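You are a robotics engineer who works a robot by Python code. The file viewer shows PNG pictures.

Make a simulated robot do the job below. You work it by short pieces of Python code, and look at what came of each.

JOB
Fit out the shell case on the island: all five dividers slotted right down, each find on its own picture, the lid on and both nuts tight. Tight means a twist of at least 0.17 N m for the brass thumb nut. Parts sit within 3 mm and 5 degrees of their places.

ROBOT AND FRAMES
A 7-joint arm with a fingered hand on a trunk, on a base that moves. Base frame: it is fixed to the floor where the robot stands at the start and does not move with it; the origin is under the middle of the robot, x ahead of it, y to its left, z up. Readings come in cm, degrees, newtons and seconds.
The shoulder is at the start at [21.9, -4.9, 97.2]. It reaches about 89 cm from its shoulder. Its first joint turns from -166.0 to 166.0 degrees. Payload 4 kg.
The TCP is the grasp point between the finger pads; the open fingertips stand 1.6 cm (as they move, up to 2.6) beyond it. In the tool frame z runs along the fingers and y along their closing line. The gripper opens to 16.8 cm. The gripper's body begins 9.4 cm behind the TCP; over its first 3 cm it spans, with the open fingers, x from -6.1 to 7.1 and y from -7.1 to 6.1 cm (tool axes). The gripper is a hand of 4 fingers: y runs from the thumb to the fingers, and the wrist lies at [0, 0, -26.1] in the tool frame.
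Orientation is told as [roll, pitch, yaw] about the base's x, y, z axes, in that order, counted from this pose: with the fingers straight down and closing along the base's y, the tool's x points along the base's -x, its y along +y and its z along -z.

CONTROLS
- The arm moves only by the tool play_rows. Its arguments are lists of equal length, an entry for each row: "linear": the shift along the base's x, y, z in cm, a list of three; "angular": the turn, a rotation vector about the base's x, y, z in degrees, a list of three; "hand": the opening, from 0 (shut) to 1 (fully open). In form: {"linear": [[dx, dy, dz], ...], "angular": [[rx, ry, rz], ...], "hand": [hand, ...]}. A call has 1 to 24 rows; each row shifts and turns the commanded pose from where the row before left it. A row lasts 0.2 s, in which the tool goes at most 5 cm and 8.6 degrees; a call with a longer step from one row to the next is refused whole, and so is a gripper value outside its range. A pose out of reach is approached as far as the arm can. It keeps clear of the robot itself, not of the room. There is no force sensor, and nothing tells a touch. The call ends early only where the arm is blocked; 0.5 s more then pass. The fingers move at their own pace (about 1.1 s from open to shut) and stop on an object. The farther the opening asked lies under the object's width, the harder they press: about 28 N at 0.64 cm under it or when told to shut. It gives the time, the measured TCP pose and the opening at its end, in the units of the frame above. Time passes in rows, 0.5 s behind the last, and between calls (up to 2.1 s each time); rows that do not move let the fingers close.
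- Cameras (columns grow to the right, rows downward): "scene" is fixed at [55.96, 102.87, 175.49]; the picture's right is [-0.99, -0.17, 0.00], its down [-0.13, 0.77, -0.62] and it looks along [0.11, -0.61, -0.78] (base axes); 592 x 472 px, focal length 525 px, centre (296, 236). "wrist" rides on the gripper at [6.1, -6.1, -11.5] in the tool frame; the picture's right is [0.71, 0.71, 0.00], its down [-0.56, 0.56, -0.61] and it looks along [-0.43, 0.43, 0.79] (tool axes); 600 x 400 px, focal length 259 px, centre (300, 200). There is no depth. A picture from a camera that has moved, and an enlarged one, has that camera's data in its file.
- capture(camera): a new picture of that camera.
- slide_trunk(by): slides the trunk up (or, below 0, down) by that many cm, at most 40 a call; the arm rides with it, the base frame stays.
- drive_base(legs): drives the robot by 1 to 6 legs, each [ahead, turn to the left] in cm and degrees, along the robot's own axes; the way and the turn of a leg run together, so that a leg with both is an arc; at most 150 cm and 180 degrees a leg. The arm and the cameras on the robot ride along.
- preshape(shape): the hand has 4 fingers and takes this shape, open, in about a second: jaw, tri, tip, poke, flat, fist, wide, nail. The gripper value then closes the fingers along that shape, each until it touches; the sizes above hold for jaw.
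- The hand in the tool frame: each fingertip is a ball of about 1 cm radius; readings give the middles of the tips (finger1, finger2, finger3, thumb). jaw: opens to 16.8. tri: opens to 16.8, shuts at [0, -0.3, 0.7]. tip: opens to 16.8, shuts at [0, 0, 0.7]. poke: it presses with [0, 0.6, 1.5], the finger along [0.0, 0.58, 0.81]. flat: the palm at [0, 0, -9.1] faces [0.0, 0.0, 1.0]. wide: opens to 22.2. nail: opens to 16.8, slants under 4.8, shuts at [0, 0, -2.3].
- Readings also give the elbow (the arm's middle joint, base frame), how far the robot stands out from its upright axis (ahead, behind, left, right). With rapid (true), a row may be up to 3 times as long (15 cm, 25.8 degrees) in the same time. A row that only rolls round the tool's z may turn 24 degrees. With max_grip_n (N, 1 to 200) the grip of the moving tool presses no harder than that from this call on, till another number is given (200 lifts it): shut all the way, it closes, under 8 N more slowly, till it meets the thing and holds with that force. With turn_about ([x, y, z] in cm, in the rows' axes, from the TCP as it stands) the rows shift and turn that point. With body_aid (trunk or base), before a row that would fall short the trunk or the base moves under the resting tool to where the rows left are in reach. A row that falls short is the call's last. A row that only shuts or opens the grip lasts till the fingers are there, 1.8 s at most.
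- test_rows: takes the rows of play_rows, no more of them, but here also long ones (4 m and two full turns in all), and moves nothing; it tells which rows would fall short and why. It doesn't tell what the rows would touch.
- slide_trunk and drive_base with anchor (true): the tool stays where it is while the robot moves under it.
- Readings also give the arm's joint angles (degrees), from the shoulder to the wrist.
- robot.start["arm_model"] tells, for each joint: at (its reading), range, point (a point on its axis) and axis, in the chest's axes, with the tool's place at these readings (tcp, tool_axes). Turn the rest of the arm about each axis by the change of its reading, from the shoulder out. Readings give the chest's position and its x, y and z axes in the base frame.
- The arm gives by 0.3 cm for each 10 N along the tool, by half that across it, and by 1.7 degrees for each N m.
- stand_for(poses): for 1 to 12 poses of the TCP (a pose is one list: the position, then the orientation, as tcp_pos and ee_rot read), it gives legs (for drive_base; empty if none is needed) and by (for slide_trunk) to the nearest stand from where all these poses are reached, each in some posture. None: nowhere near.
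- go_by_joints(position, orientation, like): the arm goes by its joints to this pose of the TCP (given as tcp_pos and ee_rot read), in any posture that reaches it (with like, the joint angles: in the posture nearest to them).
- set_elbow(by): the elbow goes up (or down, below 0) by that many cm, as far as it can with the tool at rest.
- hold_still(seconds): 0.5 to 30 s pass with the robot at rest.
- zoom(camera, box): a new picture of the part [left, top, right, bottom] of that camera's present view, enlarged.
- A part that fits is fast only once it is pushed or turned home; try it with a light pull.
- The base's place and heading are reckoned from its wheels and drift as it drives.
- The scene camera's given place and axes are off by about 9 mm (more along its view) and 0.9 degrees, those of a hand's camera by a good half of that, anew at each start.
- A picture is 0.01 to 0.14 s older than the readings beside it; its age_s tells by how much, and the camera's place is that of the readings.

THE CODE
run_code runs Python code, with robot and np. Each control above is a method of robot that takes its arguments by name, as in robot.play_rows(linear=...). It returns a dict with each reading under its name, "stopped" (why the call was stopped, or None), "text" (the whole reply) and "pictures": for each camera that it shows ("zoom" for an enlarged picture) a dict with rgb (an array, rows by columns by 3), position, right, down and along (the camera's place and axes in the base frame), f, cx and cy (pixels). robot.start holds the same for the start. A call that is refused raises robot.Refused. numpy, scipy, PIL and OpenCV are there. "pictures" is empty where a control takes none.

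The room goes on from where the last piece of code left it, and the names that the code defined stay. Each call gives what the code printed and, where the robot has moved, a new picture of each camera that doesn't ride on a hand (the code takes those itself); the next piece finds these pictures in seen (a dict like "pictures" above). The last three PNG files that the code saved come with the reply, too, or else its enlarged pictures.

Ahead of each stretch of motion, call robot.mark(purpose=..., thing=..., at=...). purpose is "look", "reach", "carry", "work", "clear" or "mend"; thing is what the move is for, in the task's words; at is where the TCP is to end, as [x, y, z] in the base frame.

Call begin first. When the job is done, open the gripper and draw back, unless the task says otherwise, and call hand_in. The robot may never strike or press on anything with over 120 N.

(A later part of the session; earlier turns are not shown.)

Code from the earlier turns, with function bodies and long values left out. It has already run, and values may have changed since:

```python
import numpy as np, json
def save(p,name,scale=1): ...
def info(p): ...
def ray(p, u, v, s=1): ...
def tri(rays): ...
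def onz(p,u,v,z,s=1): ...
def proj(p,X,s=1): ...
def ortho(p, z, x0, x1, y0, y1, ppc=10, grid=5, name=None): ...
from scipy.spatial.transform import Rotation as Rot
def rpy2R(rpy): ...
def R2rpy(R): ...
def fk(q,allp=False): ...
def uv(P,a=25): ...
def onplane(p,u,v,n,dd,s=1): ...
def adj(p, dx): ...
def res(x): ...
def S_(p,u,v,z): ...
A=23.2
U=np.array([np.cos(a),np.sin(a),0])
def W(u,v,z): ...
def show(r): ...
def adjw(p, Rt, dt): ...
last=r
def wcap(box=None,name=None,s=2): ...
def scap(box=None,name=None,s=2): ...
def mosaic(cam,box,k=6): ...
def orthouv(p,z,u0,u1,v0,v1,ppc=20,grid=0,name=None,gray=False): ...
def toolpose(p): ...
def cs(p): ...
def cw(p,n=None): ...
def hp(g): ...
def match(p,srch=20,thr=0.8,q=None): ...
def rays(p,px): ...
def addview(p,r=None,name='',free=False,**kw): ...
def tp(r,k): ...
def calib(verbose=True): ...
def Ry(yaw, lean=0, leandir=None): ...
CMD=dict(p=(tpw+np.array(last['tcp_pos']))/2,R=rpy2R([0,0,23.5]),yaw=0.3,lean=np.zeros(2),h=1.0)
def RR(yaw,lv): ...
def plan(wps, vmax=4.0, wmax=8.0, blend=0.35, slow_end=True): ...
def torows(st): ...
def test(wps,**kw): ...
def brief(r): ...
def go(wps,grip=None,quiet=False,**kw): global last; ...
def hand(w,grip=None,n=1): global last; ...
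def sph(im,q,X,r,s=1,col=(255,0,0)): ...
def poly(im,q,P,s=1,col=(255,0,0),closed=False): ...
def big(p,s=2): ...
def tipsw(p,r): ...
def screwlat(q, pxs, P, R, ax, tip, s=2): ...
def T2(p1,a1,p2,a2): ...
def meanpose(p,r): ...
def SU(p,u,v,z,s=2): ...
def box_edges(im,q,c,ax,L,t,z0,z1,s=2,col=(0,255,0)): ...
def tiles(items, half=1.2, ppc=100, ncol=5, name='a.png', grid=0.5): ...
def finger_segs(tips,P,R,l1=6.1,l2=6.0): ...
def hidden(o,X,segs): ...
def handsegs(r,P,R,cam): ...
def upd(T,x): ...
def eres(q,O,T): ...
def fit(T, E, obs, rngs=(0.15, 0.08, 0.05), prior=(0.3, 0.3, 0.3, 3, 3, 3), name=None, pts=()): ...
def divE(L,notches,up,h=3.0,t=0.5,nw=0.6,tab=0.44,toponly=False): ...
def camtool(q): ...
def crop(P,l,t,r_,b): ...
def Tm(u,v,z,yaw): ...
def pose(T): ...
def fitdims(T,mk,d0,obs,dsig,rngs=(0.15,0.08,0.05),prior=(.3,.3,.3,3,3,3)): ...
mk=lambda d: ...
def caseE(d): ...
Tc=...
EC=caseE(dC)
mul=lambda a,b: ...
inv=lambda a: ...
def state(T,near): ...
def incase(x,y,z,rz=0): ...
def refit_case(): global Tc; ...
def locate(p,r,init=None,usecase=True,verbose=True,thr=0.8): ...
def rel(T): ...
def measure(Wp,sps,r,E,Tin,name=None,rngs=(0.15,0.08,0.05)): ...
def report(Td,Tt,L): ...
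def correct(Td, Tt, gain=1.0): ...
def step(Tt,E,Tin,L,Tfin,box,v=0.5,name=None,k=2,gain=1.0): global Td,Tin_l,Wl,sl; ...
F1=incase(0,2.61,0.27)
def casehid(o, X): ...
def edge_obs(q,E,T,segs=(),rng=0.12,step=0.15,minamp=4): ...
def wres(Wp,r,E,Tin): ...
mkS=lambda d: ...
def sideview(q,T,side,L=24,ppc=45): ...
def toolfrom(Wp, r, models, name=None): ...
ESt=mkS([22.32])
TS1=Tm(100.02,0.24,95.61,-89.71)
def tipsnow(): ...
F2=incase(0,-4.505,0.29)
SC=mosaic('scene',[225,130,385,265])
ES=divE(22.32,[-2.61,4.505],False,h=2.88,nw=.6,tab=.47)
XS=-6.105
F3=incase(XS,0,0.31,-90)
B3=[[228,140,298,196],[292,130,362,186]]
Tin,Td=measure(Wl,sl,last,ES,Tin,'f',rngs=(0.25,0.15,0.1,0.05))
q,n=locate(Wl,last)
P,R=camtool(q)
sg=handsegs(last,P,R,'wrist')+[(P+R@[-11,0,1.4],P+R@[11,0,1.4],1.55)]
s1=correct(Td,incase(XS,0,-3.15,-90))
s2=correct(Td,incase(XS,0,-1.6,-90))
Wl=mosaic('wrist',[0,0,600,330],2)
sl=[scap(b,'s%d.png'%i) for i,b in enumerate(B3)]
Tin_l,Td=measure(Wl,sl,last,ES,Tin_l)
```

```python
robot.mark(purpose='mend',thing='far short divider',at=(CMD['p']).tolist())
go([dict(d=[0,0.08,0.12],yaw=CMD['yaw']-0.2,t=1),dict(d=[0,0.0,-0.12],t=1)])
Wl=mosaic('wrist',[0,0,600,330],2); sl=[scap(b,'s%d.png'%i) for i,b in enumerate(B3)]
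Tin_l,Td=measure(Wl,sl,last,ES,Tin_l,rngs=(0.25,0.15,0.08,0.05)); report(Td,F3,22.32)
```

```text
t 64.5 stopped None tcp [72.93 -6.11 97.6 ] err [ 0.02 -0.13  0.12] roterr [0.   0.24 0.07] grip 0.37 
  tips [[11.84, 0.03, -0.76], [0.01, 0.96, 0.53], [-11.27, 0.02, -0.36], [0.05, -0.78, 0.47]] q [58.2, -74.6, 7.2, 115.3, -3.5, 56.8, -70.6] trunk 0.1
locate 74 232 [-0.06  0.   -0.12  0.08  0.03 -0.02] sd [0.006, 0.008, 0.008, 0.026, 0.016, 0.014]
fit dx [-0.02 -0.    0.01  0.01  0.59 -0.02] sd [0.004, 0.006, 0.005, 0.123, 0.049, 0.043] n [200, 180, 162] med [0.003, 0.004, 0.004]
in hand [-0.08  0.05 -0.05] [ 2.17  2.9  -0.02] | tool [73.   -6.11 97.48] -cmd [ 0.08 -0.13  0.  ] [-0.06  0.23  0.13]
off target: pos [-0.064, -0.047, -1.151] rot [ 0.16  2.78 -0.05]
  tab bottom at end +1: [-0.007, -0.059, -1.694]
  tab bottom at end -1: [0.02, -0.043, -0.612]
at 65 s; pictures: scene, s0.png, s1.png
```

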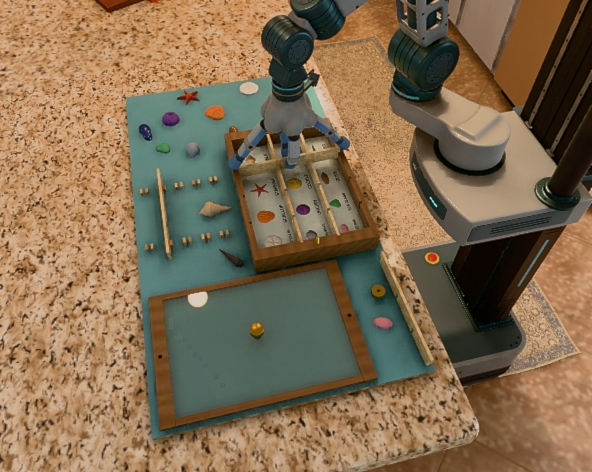

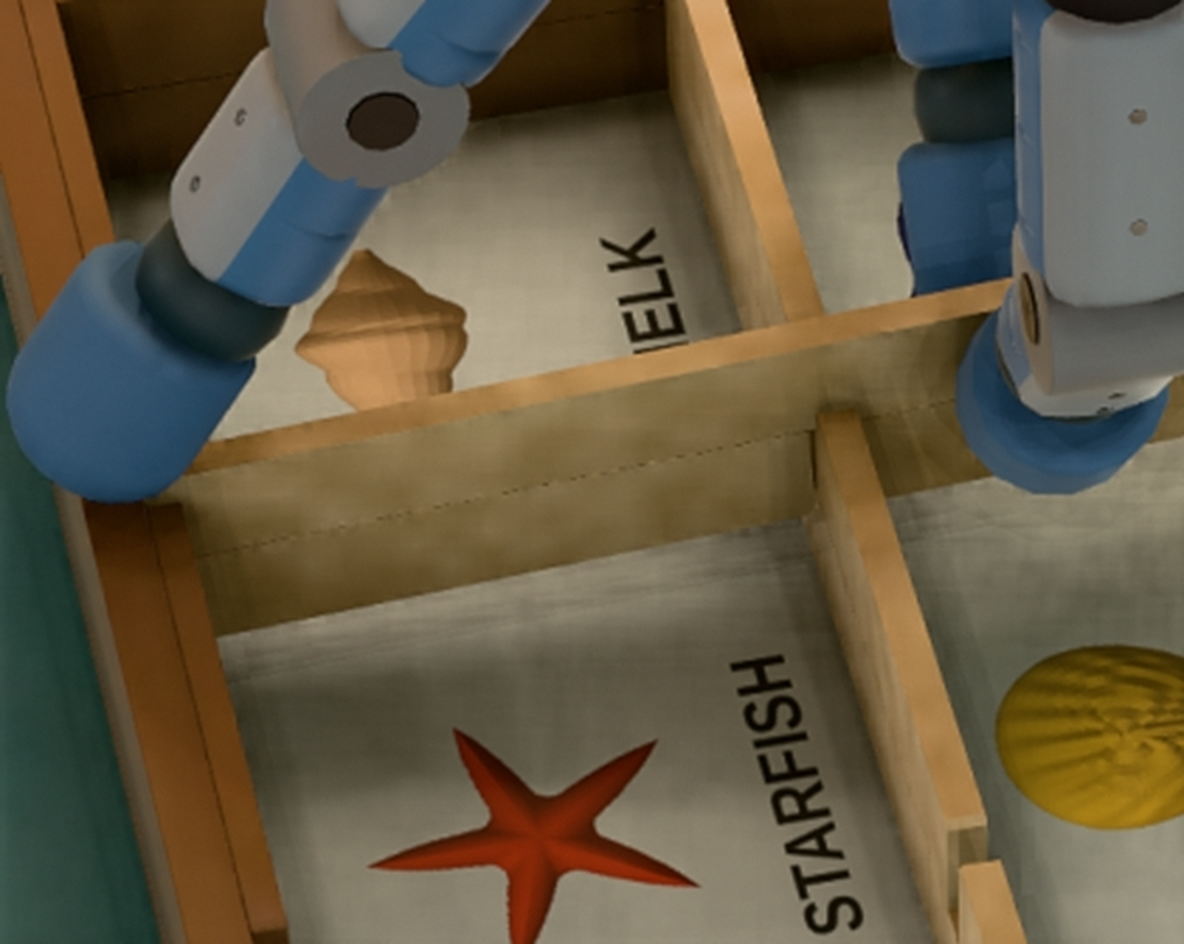

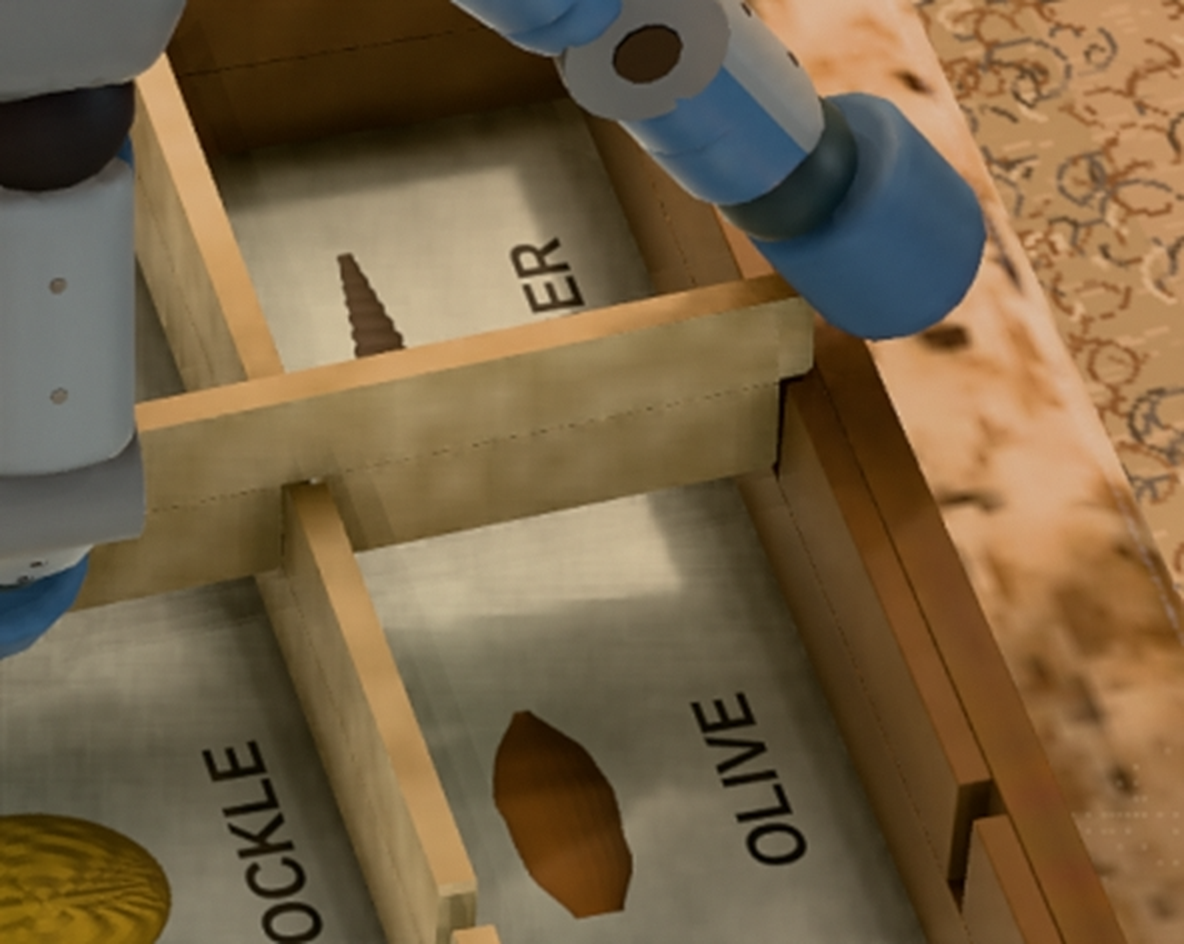

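```python
go([dict(d=[0,0.02,0.33],t=1),dict(d=[0,0.06,0],yaw=CMD['yaw']-0.15,t=1)])
Wl=mosaic('wrist',[0,0,600,330],2); sl=[scap(b,'s%d.png'%i) for i,b in enumerate(B3)]
Tin_l,Td=measure(Wl,sl,last,ES,Tin_l,rngs=(0.25,0.15,0.08,0.05)); report(Td,F3,22.32)
```

```text
t 65.2 stopped None tcp [73.06 -6.13 97.74] err [ 0.15 -0.23 -0.07] roterr [-0.1  -0.07  0.22] grip 0.37 
  tips [[11.84, 0.03, -0.76], [0.01, 0.96, 0.53], [-11.27, 0.02, -0.36], [0.05, -0.78, 0.47]] q [58.1, -74.9, 6.6, 115.5, -3.3, 56.9, -70.3] trunk 0.1
locate 74 237 [-0.01  0.03 -0.07 -0.04 -0.02  0.1 ] sd [0.006, 0.007, 0.007, 0.024, 0.015, 0.013]
fit dx [-0.   -0.01  0.03 -0.01 -0.1  -0.05] sd [0.004, 0.006, 0.005, 0.124, 0.049, 0.043] n [201, 181, 160] med [0.004, 0.005, 0.003]
in hand [-0.08  0.04 -0.02] [ 2.16  2.81 -0.08] | tool [72.94 -6.01 97.69] -cmd [ 0.03 -0.11 -0.12] [-0.1  -0.01  0.18]
off target: pos [-0.011, 0.048, -1.334] rot [0.18 2.44 0.01]
  tab bottom at end +1: [0.041, 0.045, -1.811]
  tab bottom at end -1: [0.061, 0.041, -0.859]
at 65 s; pictures: scene, s0.png, s1.png
```

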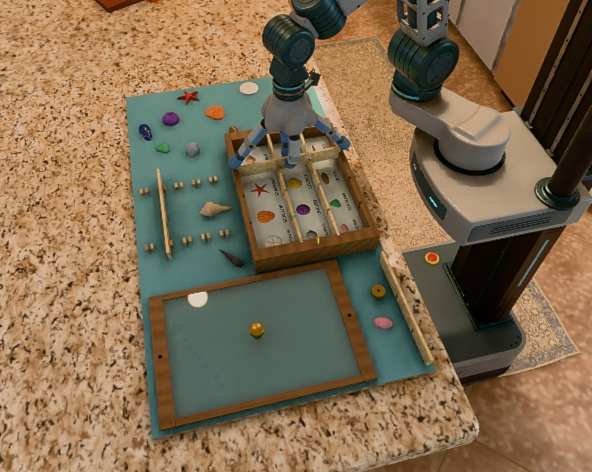

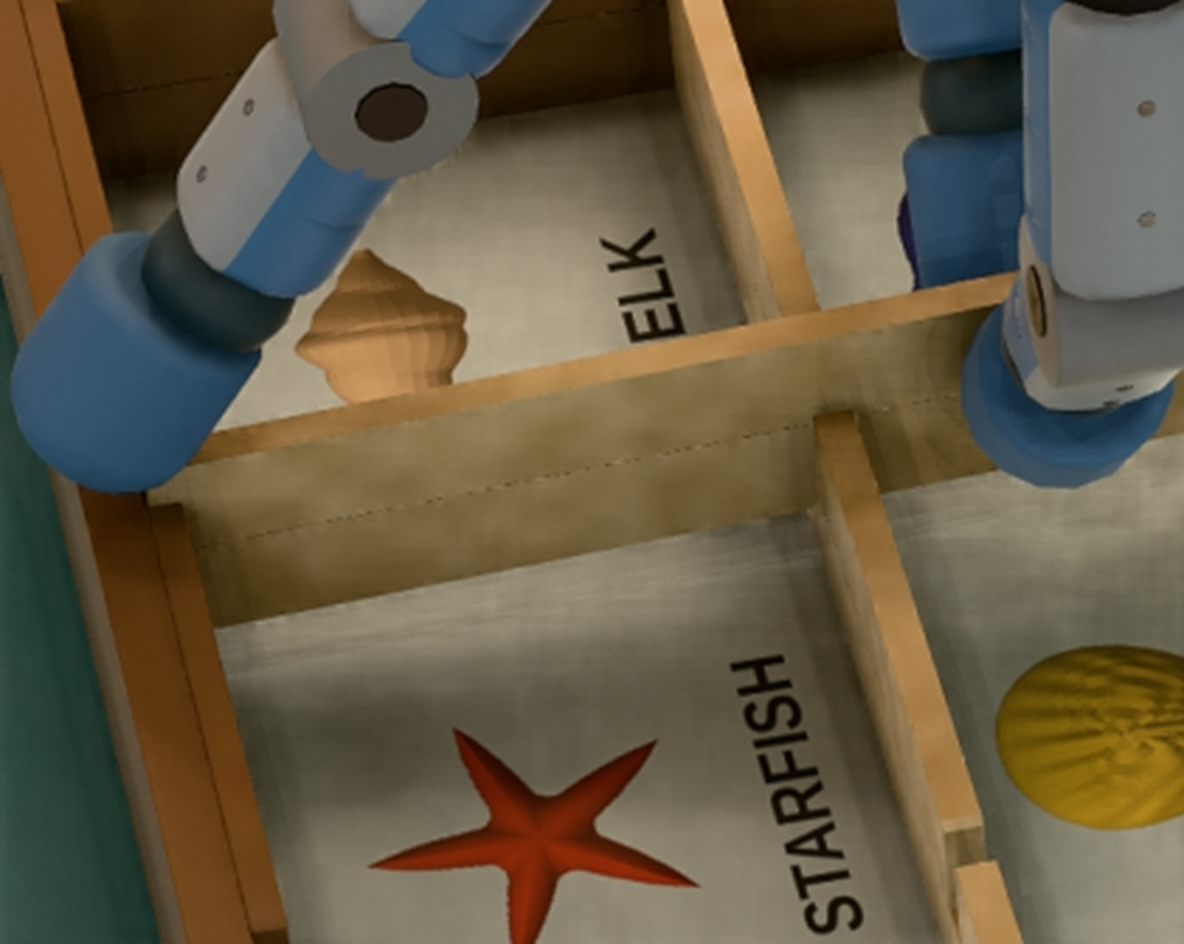

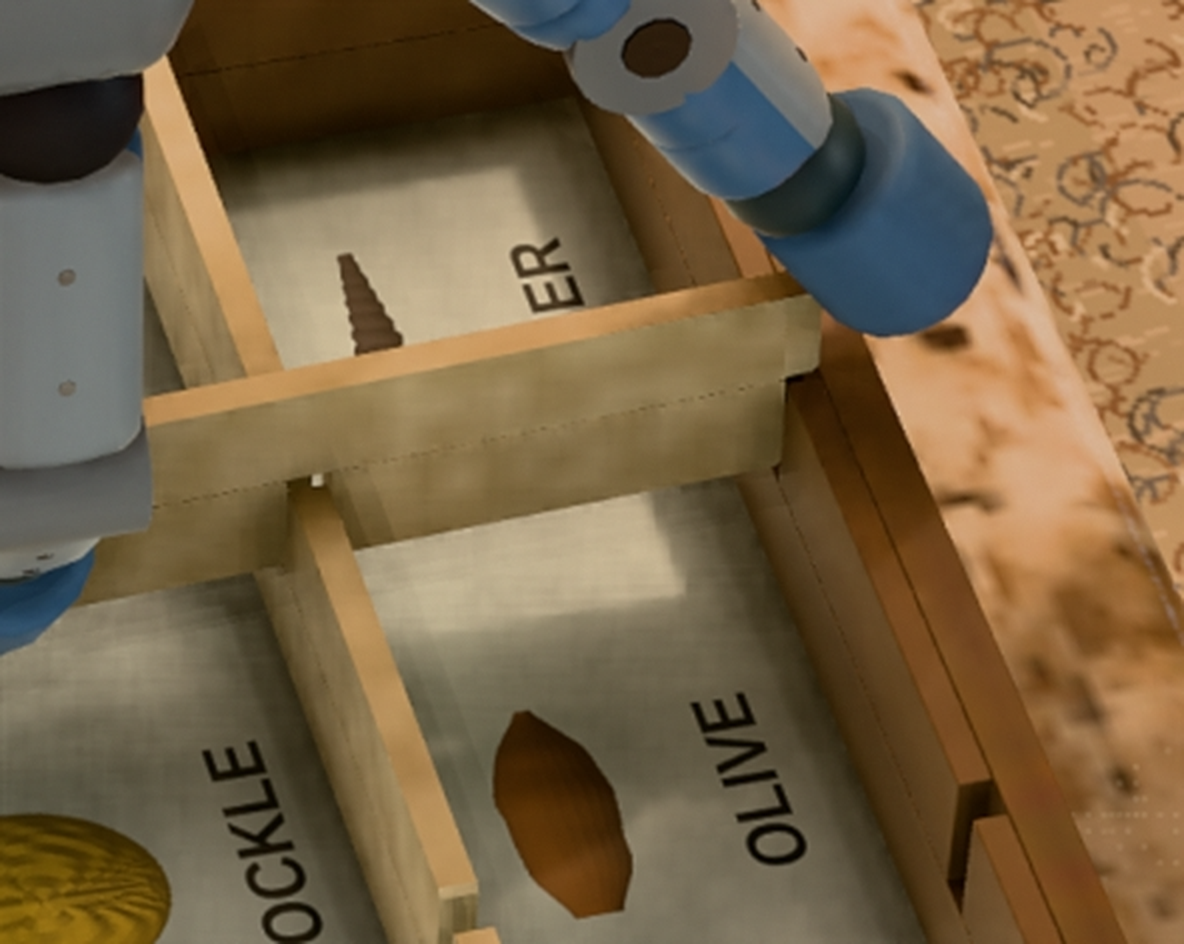

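```python
s=correct(Td,incase(XS+0.005,0,-0.62,-90)); print(s,uv(CMD['p'],A))
robot.mark(purpose='work',thing='far short divider',at=W(*s['p']).tolist())
go([dict(d=[0.02,-0.035,0],t=1),dict(s,t=3)])
Wl=mosaic('wrist',[0,0,600,330],2); sl=[scap(b,'s%d.png'%i) for i,b in enumerate(B3)]
Tin_l,Td=measure(Wl,sl,last,ES,Tin_l,rngs=(0.25,0.15,0.08,0.05)); report(Td,F3,22.32)
```

```text
{'p': array([72.9 , -5.94, 97.4 ]), 'yaw': np.float64(0.031048727245035934), 'lean': array([2.78, 2.29])} [72.91 -5.9  97.81]
t 66.6 stopped None tcp [73.13 -6.1  97.41] err [ 0.23 -0.16  0.01] roterr [0.11 0.08 0.23] grip 0.37 
  tips [[11.94, -0.06, -0.89], [0.01, 0.96, 0.53], [-11.29, 0.03, -0.28], [0.05, -0.78, 0.47]] q [59.1, -76.2, 5.5, 117.8, -2.6, 53.3, -70.6] trunk 0.1
locate 71 243 [-0.01 -0.04 -0.02  0.04 -0.01  0.05] sd [0.005, 0.007, 0.008, 0.023, 0.013, 0.012]
fit dx [-0.    0.    0.   -0.21  0.28  0.07] sd [0.005, 0.006, 0.005, 0.123, 0.048, 0.044] n [194, 178, 167] med [0.003, 0.005, 0.004]
in hand [-0.09  0.05 -0.02] [1.95 3.08 0.  ] | tool [72.93 -6.03 97.34] -cmd [ 0.03 -0.09 -0.06] [0.16 0.07 0.23]
off target: pos [-0.003, 0.031, -0.986] rot [-0.47  0.36  0.01]
  tab bottom at end +1: [0.006, 0.046, -1.056]
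  tab bottom at end -1: [0.007, 0.041, -0.916]
at 67 s; pictures: scene, s0.png, s1.png
```

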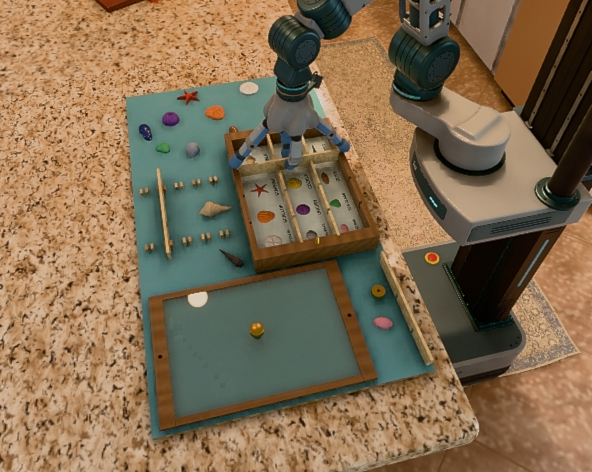

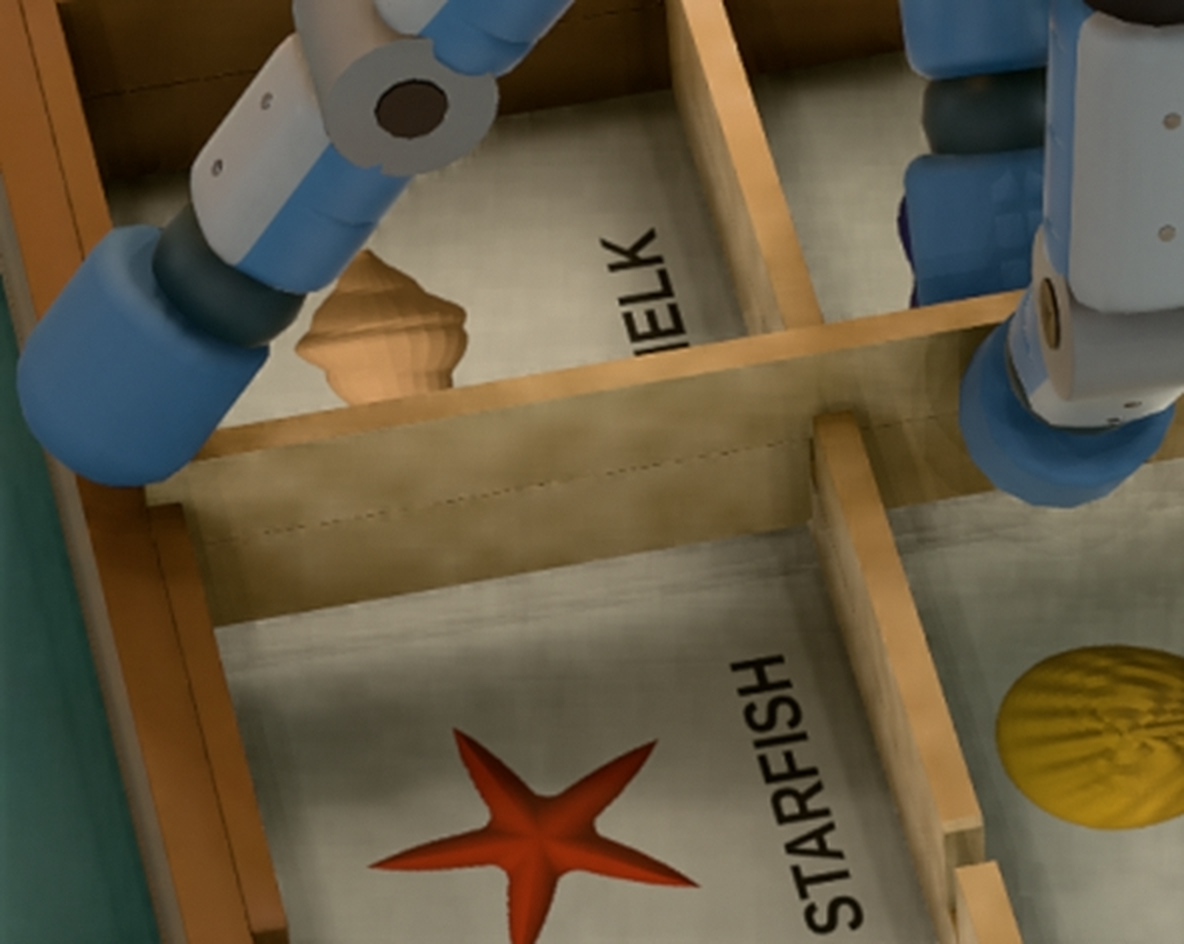

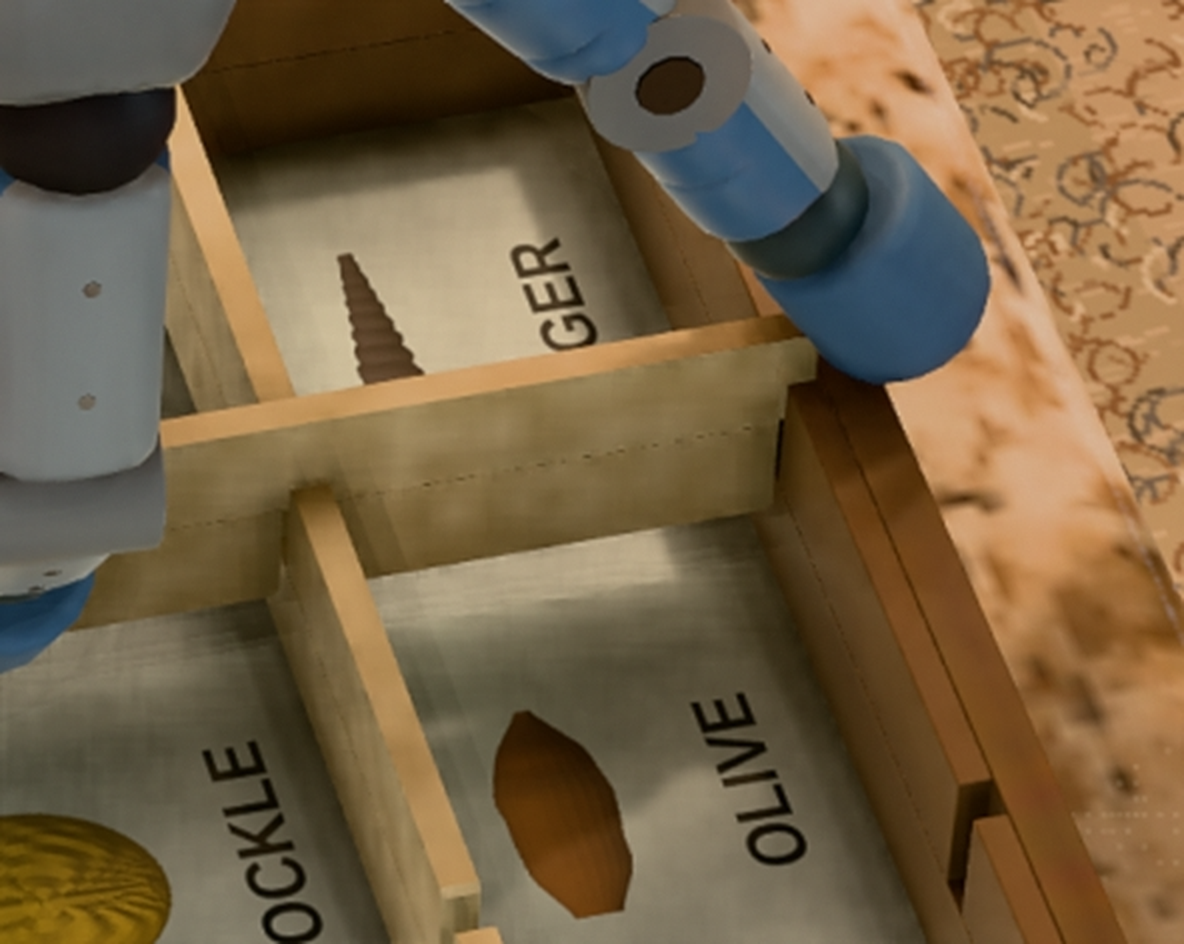

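```python
robot.mark(purpose='work',thing='far short divider',at=(CMD['p']+[0,0,-0.6]).tolist())
go([dict(d=[0,-0.03,-0.6],v=0.3)])
hand(2.3)
Wl=mosaic('wrist',[0,0,600,330],2); sl=[scap(b,'s%d.png'%i) for i,b in enumerate(B3)]
def seated(F,E,L,sl,Wl,name=None):
    q,n=locate(Wl,last); P,R=camtool(q)
    T,_=fit(F,E,[(q,handsegs(last,P,R,'wrist'),None)]+[(cs(s),handsegs(last,P,R,'scene'),None) for s in sl],rngs=(0.3,0.15,0.08,0.05),prior=(.05,.05,.3,1,1,.2),name=name); report(T,F,L); return T
seated(F3,ESt,22.32,sl,Wl);
```

```text
t 67.8 stopped None tcp [73.08 -6.06 97.09] err [ 0.18 -0.09  0.29] roterr [0.3  0.78 0.34] grip 0.35 
  tips [[11.99, -0.01, -0.92], [0.01, 0.96, 0.53], [-11.12, 0.06, -0.19], [0.05, -0.78, 0.47]] q [58.9, -75.6, 6.4, 117.5, -3.2, 53.4, -70.6] trunk 0.1
t 69.1 stopped None tcp [73.02 -6.13 96.6 ] err [ 0.12 -0.16 -0.2 ] roterr [ 0.11 -0.12  0.23] grip 2.4 
  tips [[12.6, -0.06, -1.37], [-0.04, 2.03, 0.66], [-12.33, 0.02, -1.23], [-0.04, -2.1, 0.71]] q [59.2, -76.4, 6.0, 118.7, -2.6, 51.9, -70.6] trunk 0.1
locate 72 229 [ 0.    0.11 -0.13 -0.03 -0.04 -0.01] sd [0.006, 0.007, 0.008, 0.025, 0.014, 0.013]
fit dx [-0.   -0.01 -0.2  -0.07 -0.15 -0.7 ] sd [0.05, 0.008, 0.01, 0.938, 0.083, 0.07] n [97, 75, 33] med [0.031, 0.032, 0.029]
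off target: pos [-0.0, -0.008, -0.204] rot [-0.07 -0.15 -0.7 ]
  tab bottom at end +1: [-0.005, -0.142, -0.174]
  tab bottom at end -1: [-0.003, 0.13, -0.233]
at 69 s; pictures: scene, s0.png, s1.png
```

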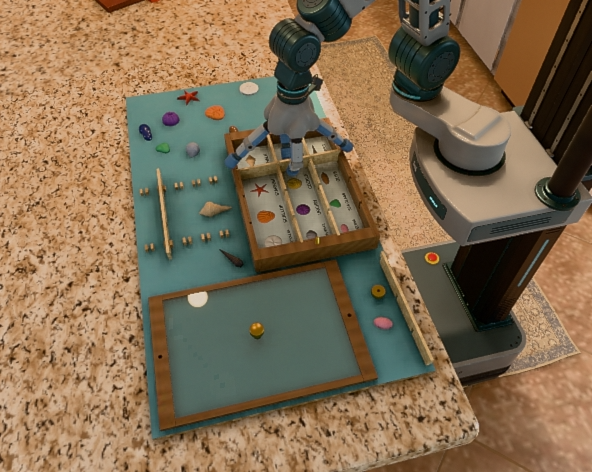

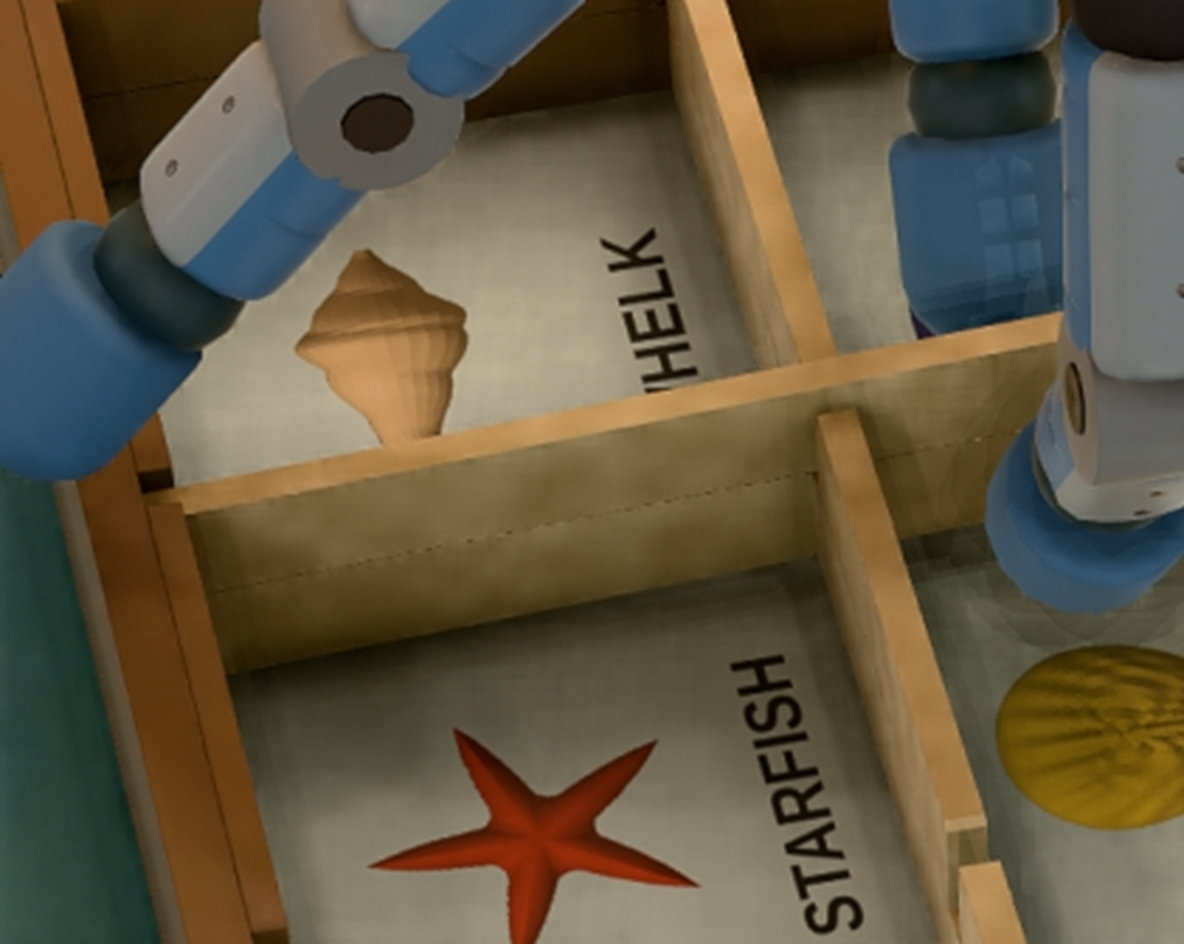

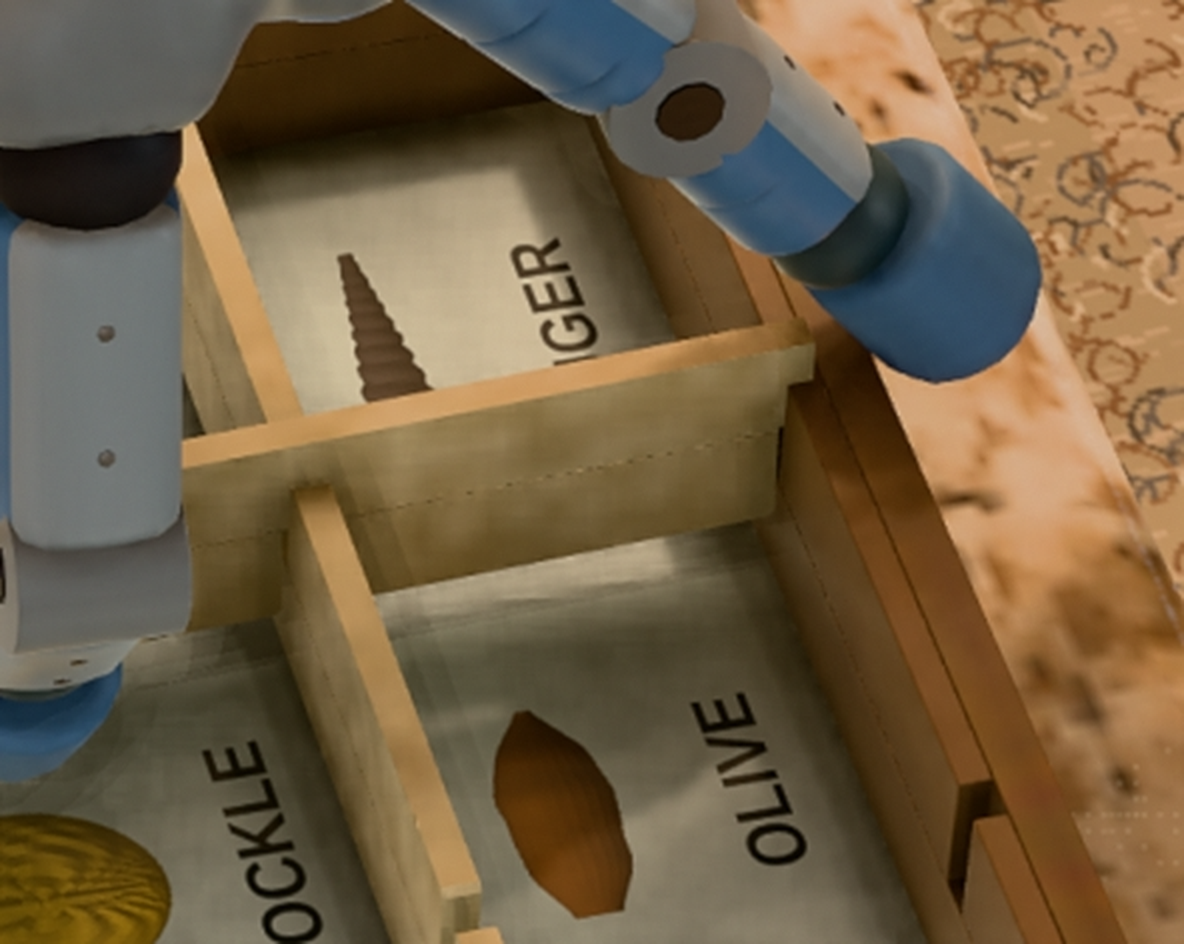

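```python
T=seated(upd(F3,np.array([0,0,-0.47,0,2.4,0])),ES,22.32,sl,Wl)
print(mul(inv(F3),T)[1],np.degrees(Rot.from_matrix(mul(inv(F3),T)[0]).as_rotvec()))
wcap([320,90,440,170],'a.png'); wcap([400,0,540,94],'b.png'); save(Wl,'c.png')
```

```text
locate 72 229 [ 0.    0.11 -0.13 -0.03 -0.04 -0.01] sd [0.006, 0.007, 0.008, 0.025, 0.014, 0.013]
fit dx [ 0.04  0.04 -0.02 -0.19 -0.08  0.  ] sd [0.006, 0.004, 0.004, 0.114, 0.034, 0.029] n [308, 195, 150] med [0.003, 0.003, 0.003]
off target: pos [0.044, 0.037, -0.015] rot [-0.19 -0.08  0.  ]
  tab bottom at end +1: [0.042, 0.042, 0.001]
  tab bottom at end -1: [0.042, 0.042, -0.031]
[ 0.04  0.04 -0.49] [-0.19  2.32  0.  ]
at 69 s; pictures: a.png, b.png, c.png
```

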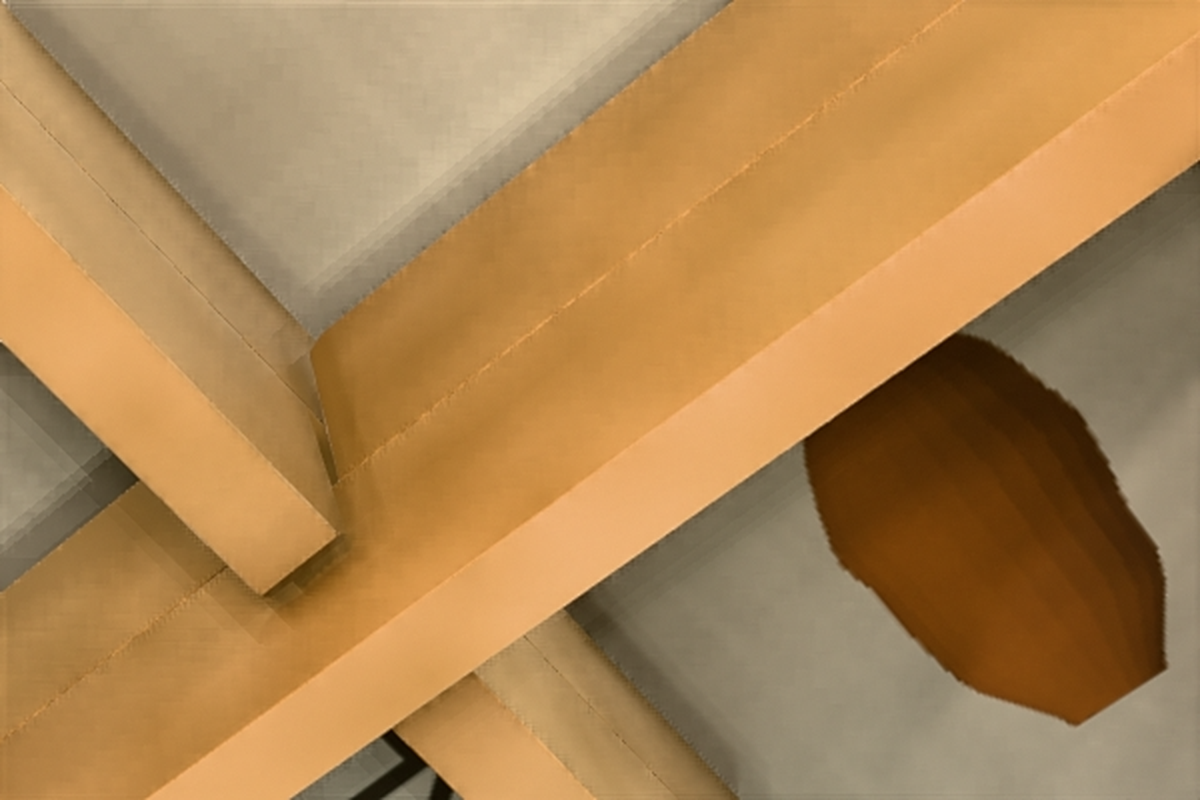

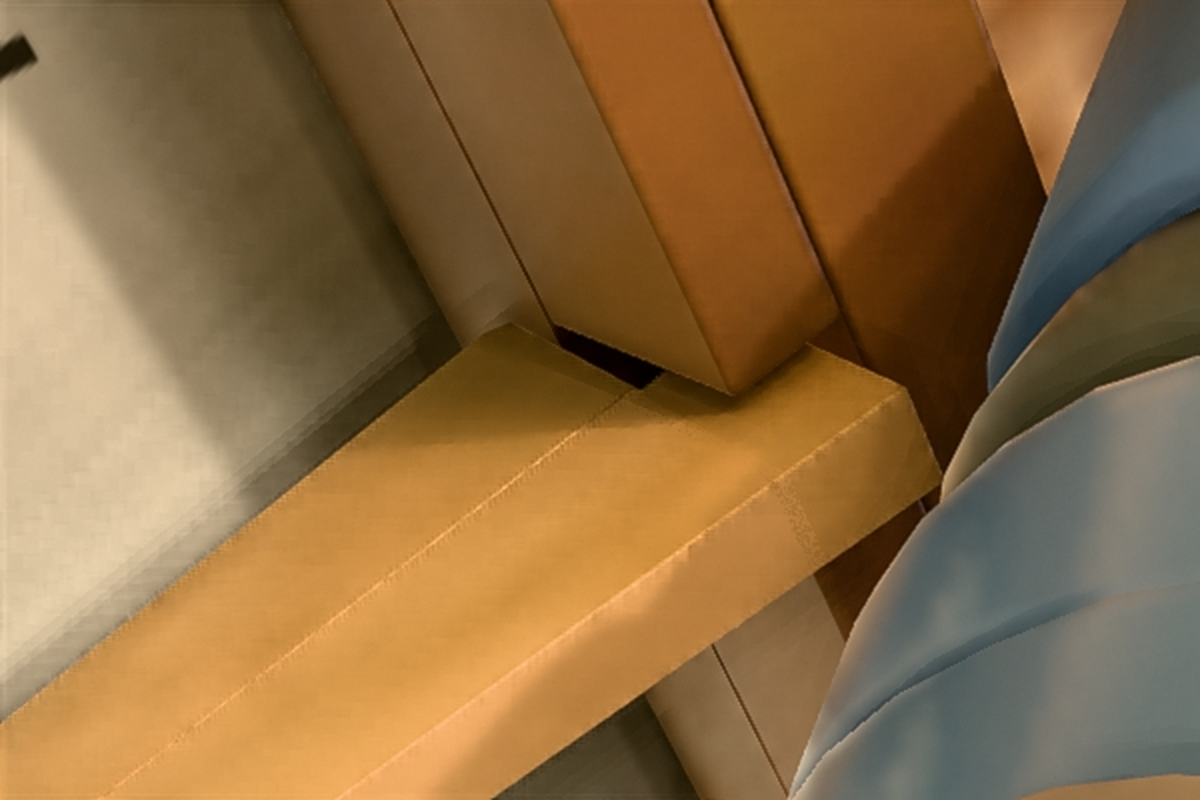

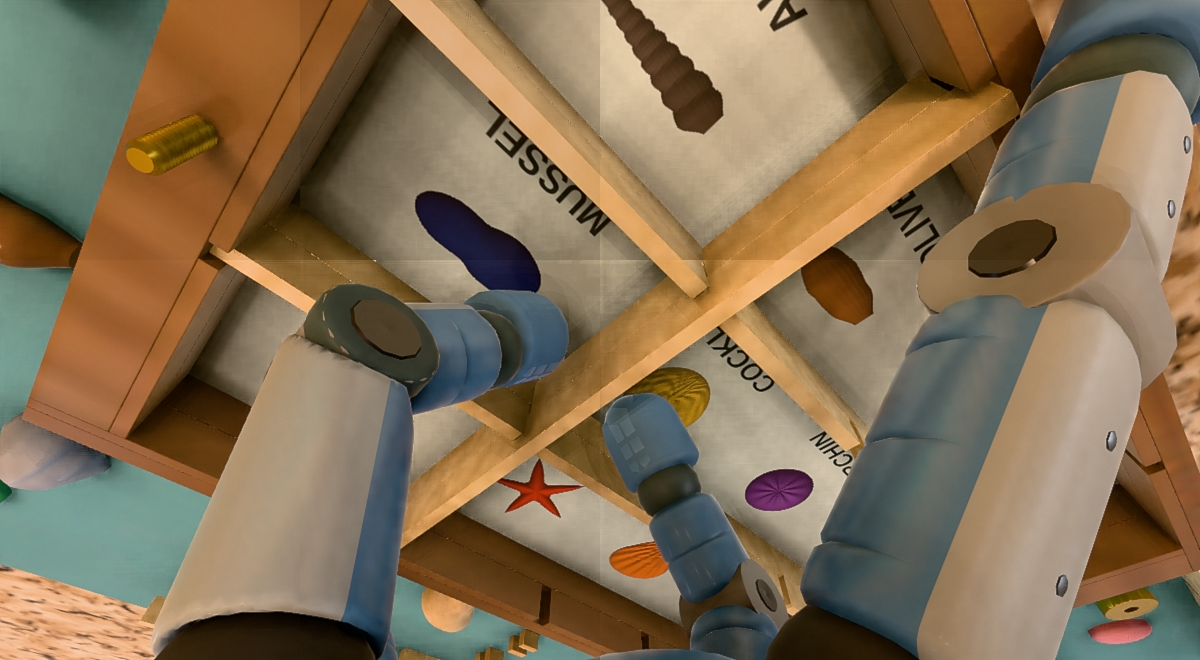

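```python
robot.mark(purpose='work',thing='far short divider',at=(CMD['p']+1.05*U).tolist())
go([dict(d=[0,0,1.15],v=1),dict(d=[1.05,0,0.1],v=1),dict(d=[0,0,-1.15],v=0.45)])
Wl=mosaic('wrist',[0,0,600,330],2); sl=[scap(b,'s%d.png'%i) for i,b in enumerate(B3)]
```

```text
t 70.8 stopped None tcp [74.03 -6.26 96.89] err [ 0.08 -0.29 -0.01] roterr [0.21 0.18 0.13] grip 2.39 
  tips [[12.46, -0.04, -1.37], [-0.04, 2.03, 0.66], [-12.37, -0.04, -1.18], [-0.04, -2.1, 0.71]] q [58.2, -74.4, 7.5, 116.4, -2.8, 52.9, -71.4] trunk 0.1
at 71 s; pictures: scene, s0.png, s1.png
```

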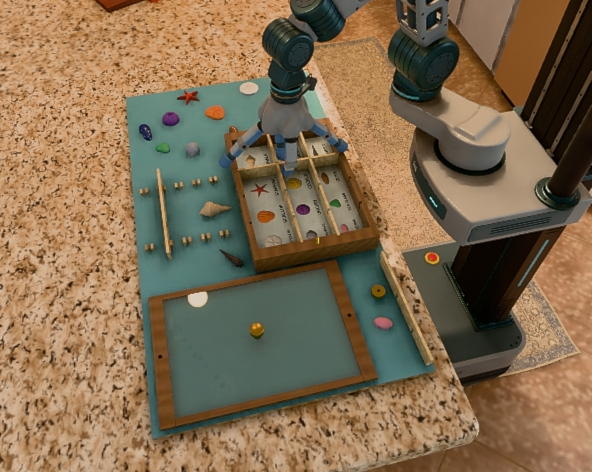

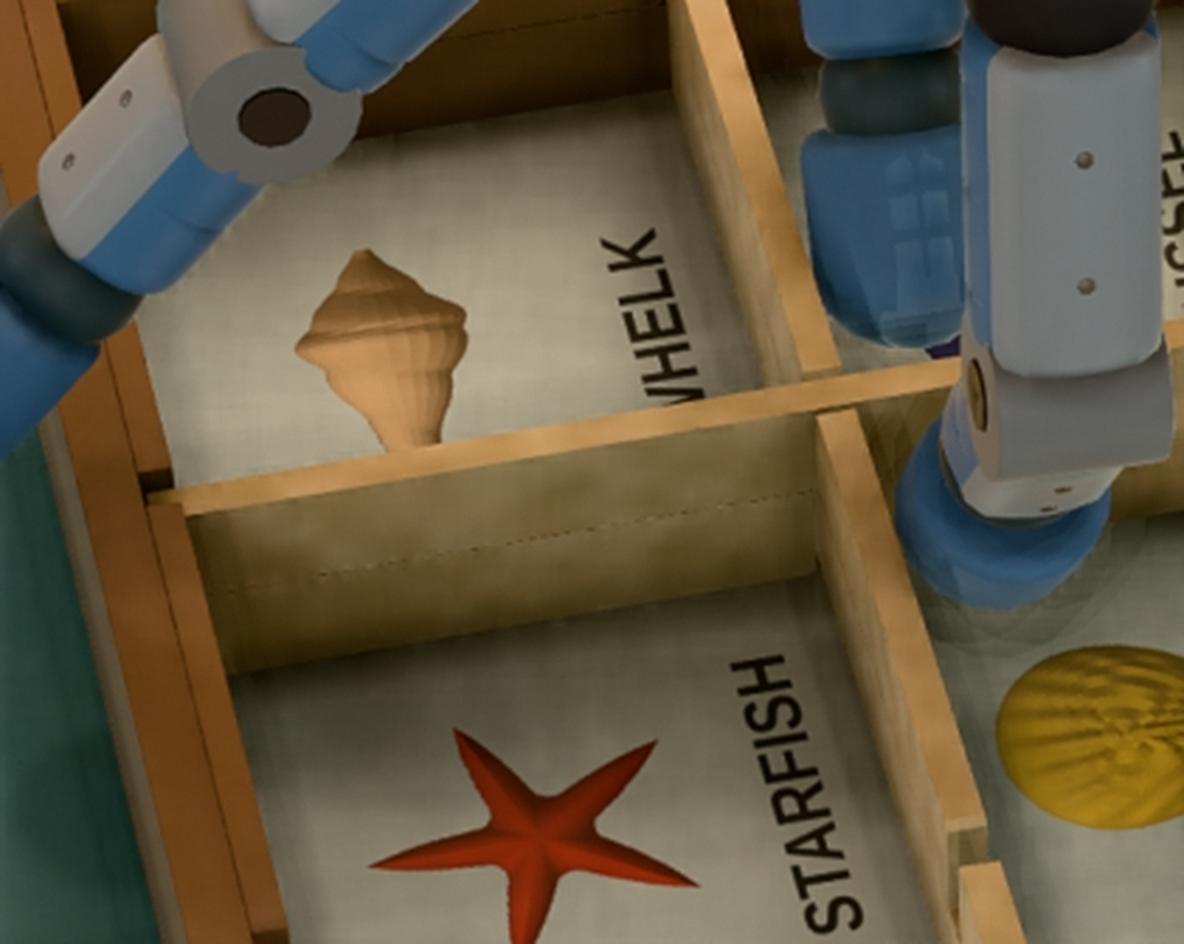

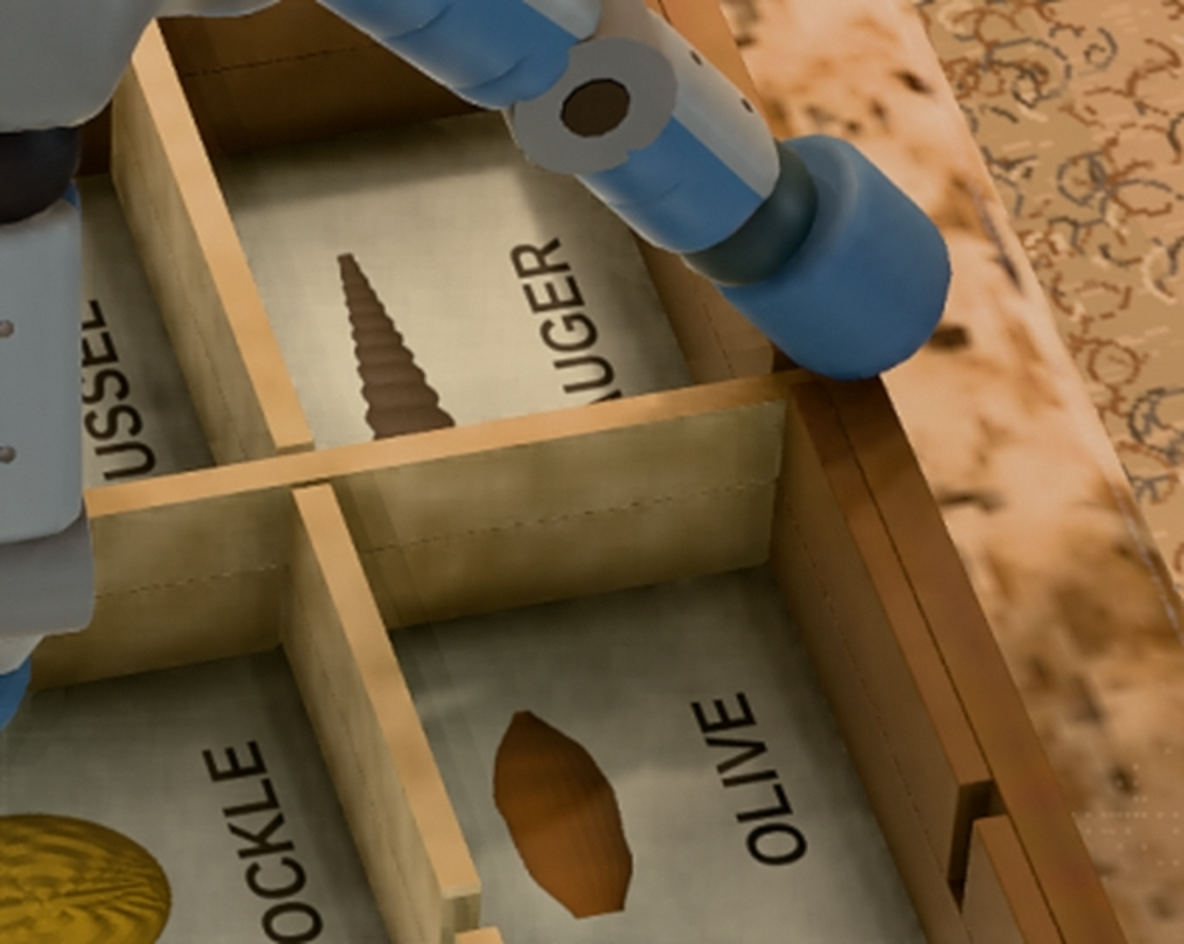

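```python
robot.mark(purpose='reach',thing='short divider in the rack',at=W(100,0.24,95.65).tolist())
go([dict(d=[0,0,2.3],v=2),dict(d=[2,0.5,2.2],yaw=8,v=3),dict(p=[98.5,0.3,100.8],yaw=86,lean=[0,0]),dict(p=[99.9,0.3,99.2],yaw=90.2,v=2),dict(p=[99.9,0.3,97.9],v=1.2)])
r16=last; W16=mosaic('wrist',[0,0,600,330],2)
q,P,R=toolfrom(W16,r16,[(ESt,TS1),(EC,Tc)])
T,_=fit(TS1,ESt,[(q,handsegs(r16,P,R,'wrist'),None)],rngs=(0.2,0.1,0.05),prior=(.1,.1,.01,.1,.05,.2),name='f'); print(pose(T))
sl=[scap([228,130,362,237],'s0.png')]
T,_=fit(F3,ES,[(cs(sl[0]),[],None)],rngs=(0.2,0.1,0.05),prior=(.05,.03,.3,1,1,.1)); report(T,F3,22.32)
```

```text
t 74.5 stopped None tcp [99.96 -0.03 97.8 ] err [ 0.06 -0.33 -0.1 ] roterr [-0.1  0.1  0.3] grip 2.39 
  tips [[12.38, 0.08, -1.27], [-0.04, 2.03, 0.66], [-12.37, -0.04, -1.18], [-0.04, -2.1, 0.71]] q [23.7, -32.3, 59.4, 30.4, -11.2, 90.2, -160.2] trunk 0.1
toolfrom 5 [127, 2] [-0.02 -0.04 -0.03  0.04 -0.05  0.15] tool [99.9   0.09 97.68] -cmd [ 0.   -0.21 -0.22] [-0.1   0.04  0.19]
fit dx [ 0.    0.    0.   -0.    0.    0.01] sd [0.008, 0.007, 0.01, 0.1, 0.05, 0.053] n [210] med [0.002]
pos [100.021, 0.24, 95.61] yaw -89.72 x-slope 0.00 y-slope 0.00
fit dx [ 0.06  0.   -0.    0.38  0.02 -0.  ] sd [0.014, 0.029, 0.03, 0.153, 0.1, 0.091] n [426] med [0.005]
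off target: pos [0.063, 0.0, -0.004] rot [ 0.38  0.02 -0.  ]
  tab bottom at end +1: [0.063, -0.01, -0.007]
  tab bottom at end -1: [0.063, -0.009, -0.0]
at 74 s; pictures: scene, f0.png, s0.png
```

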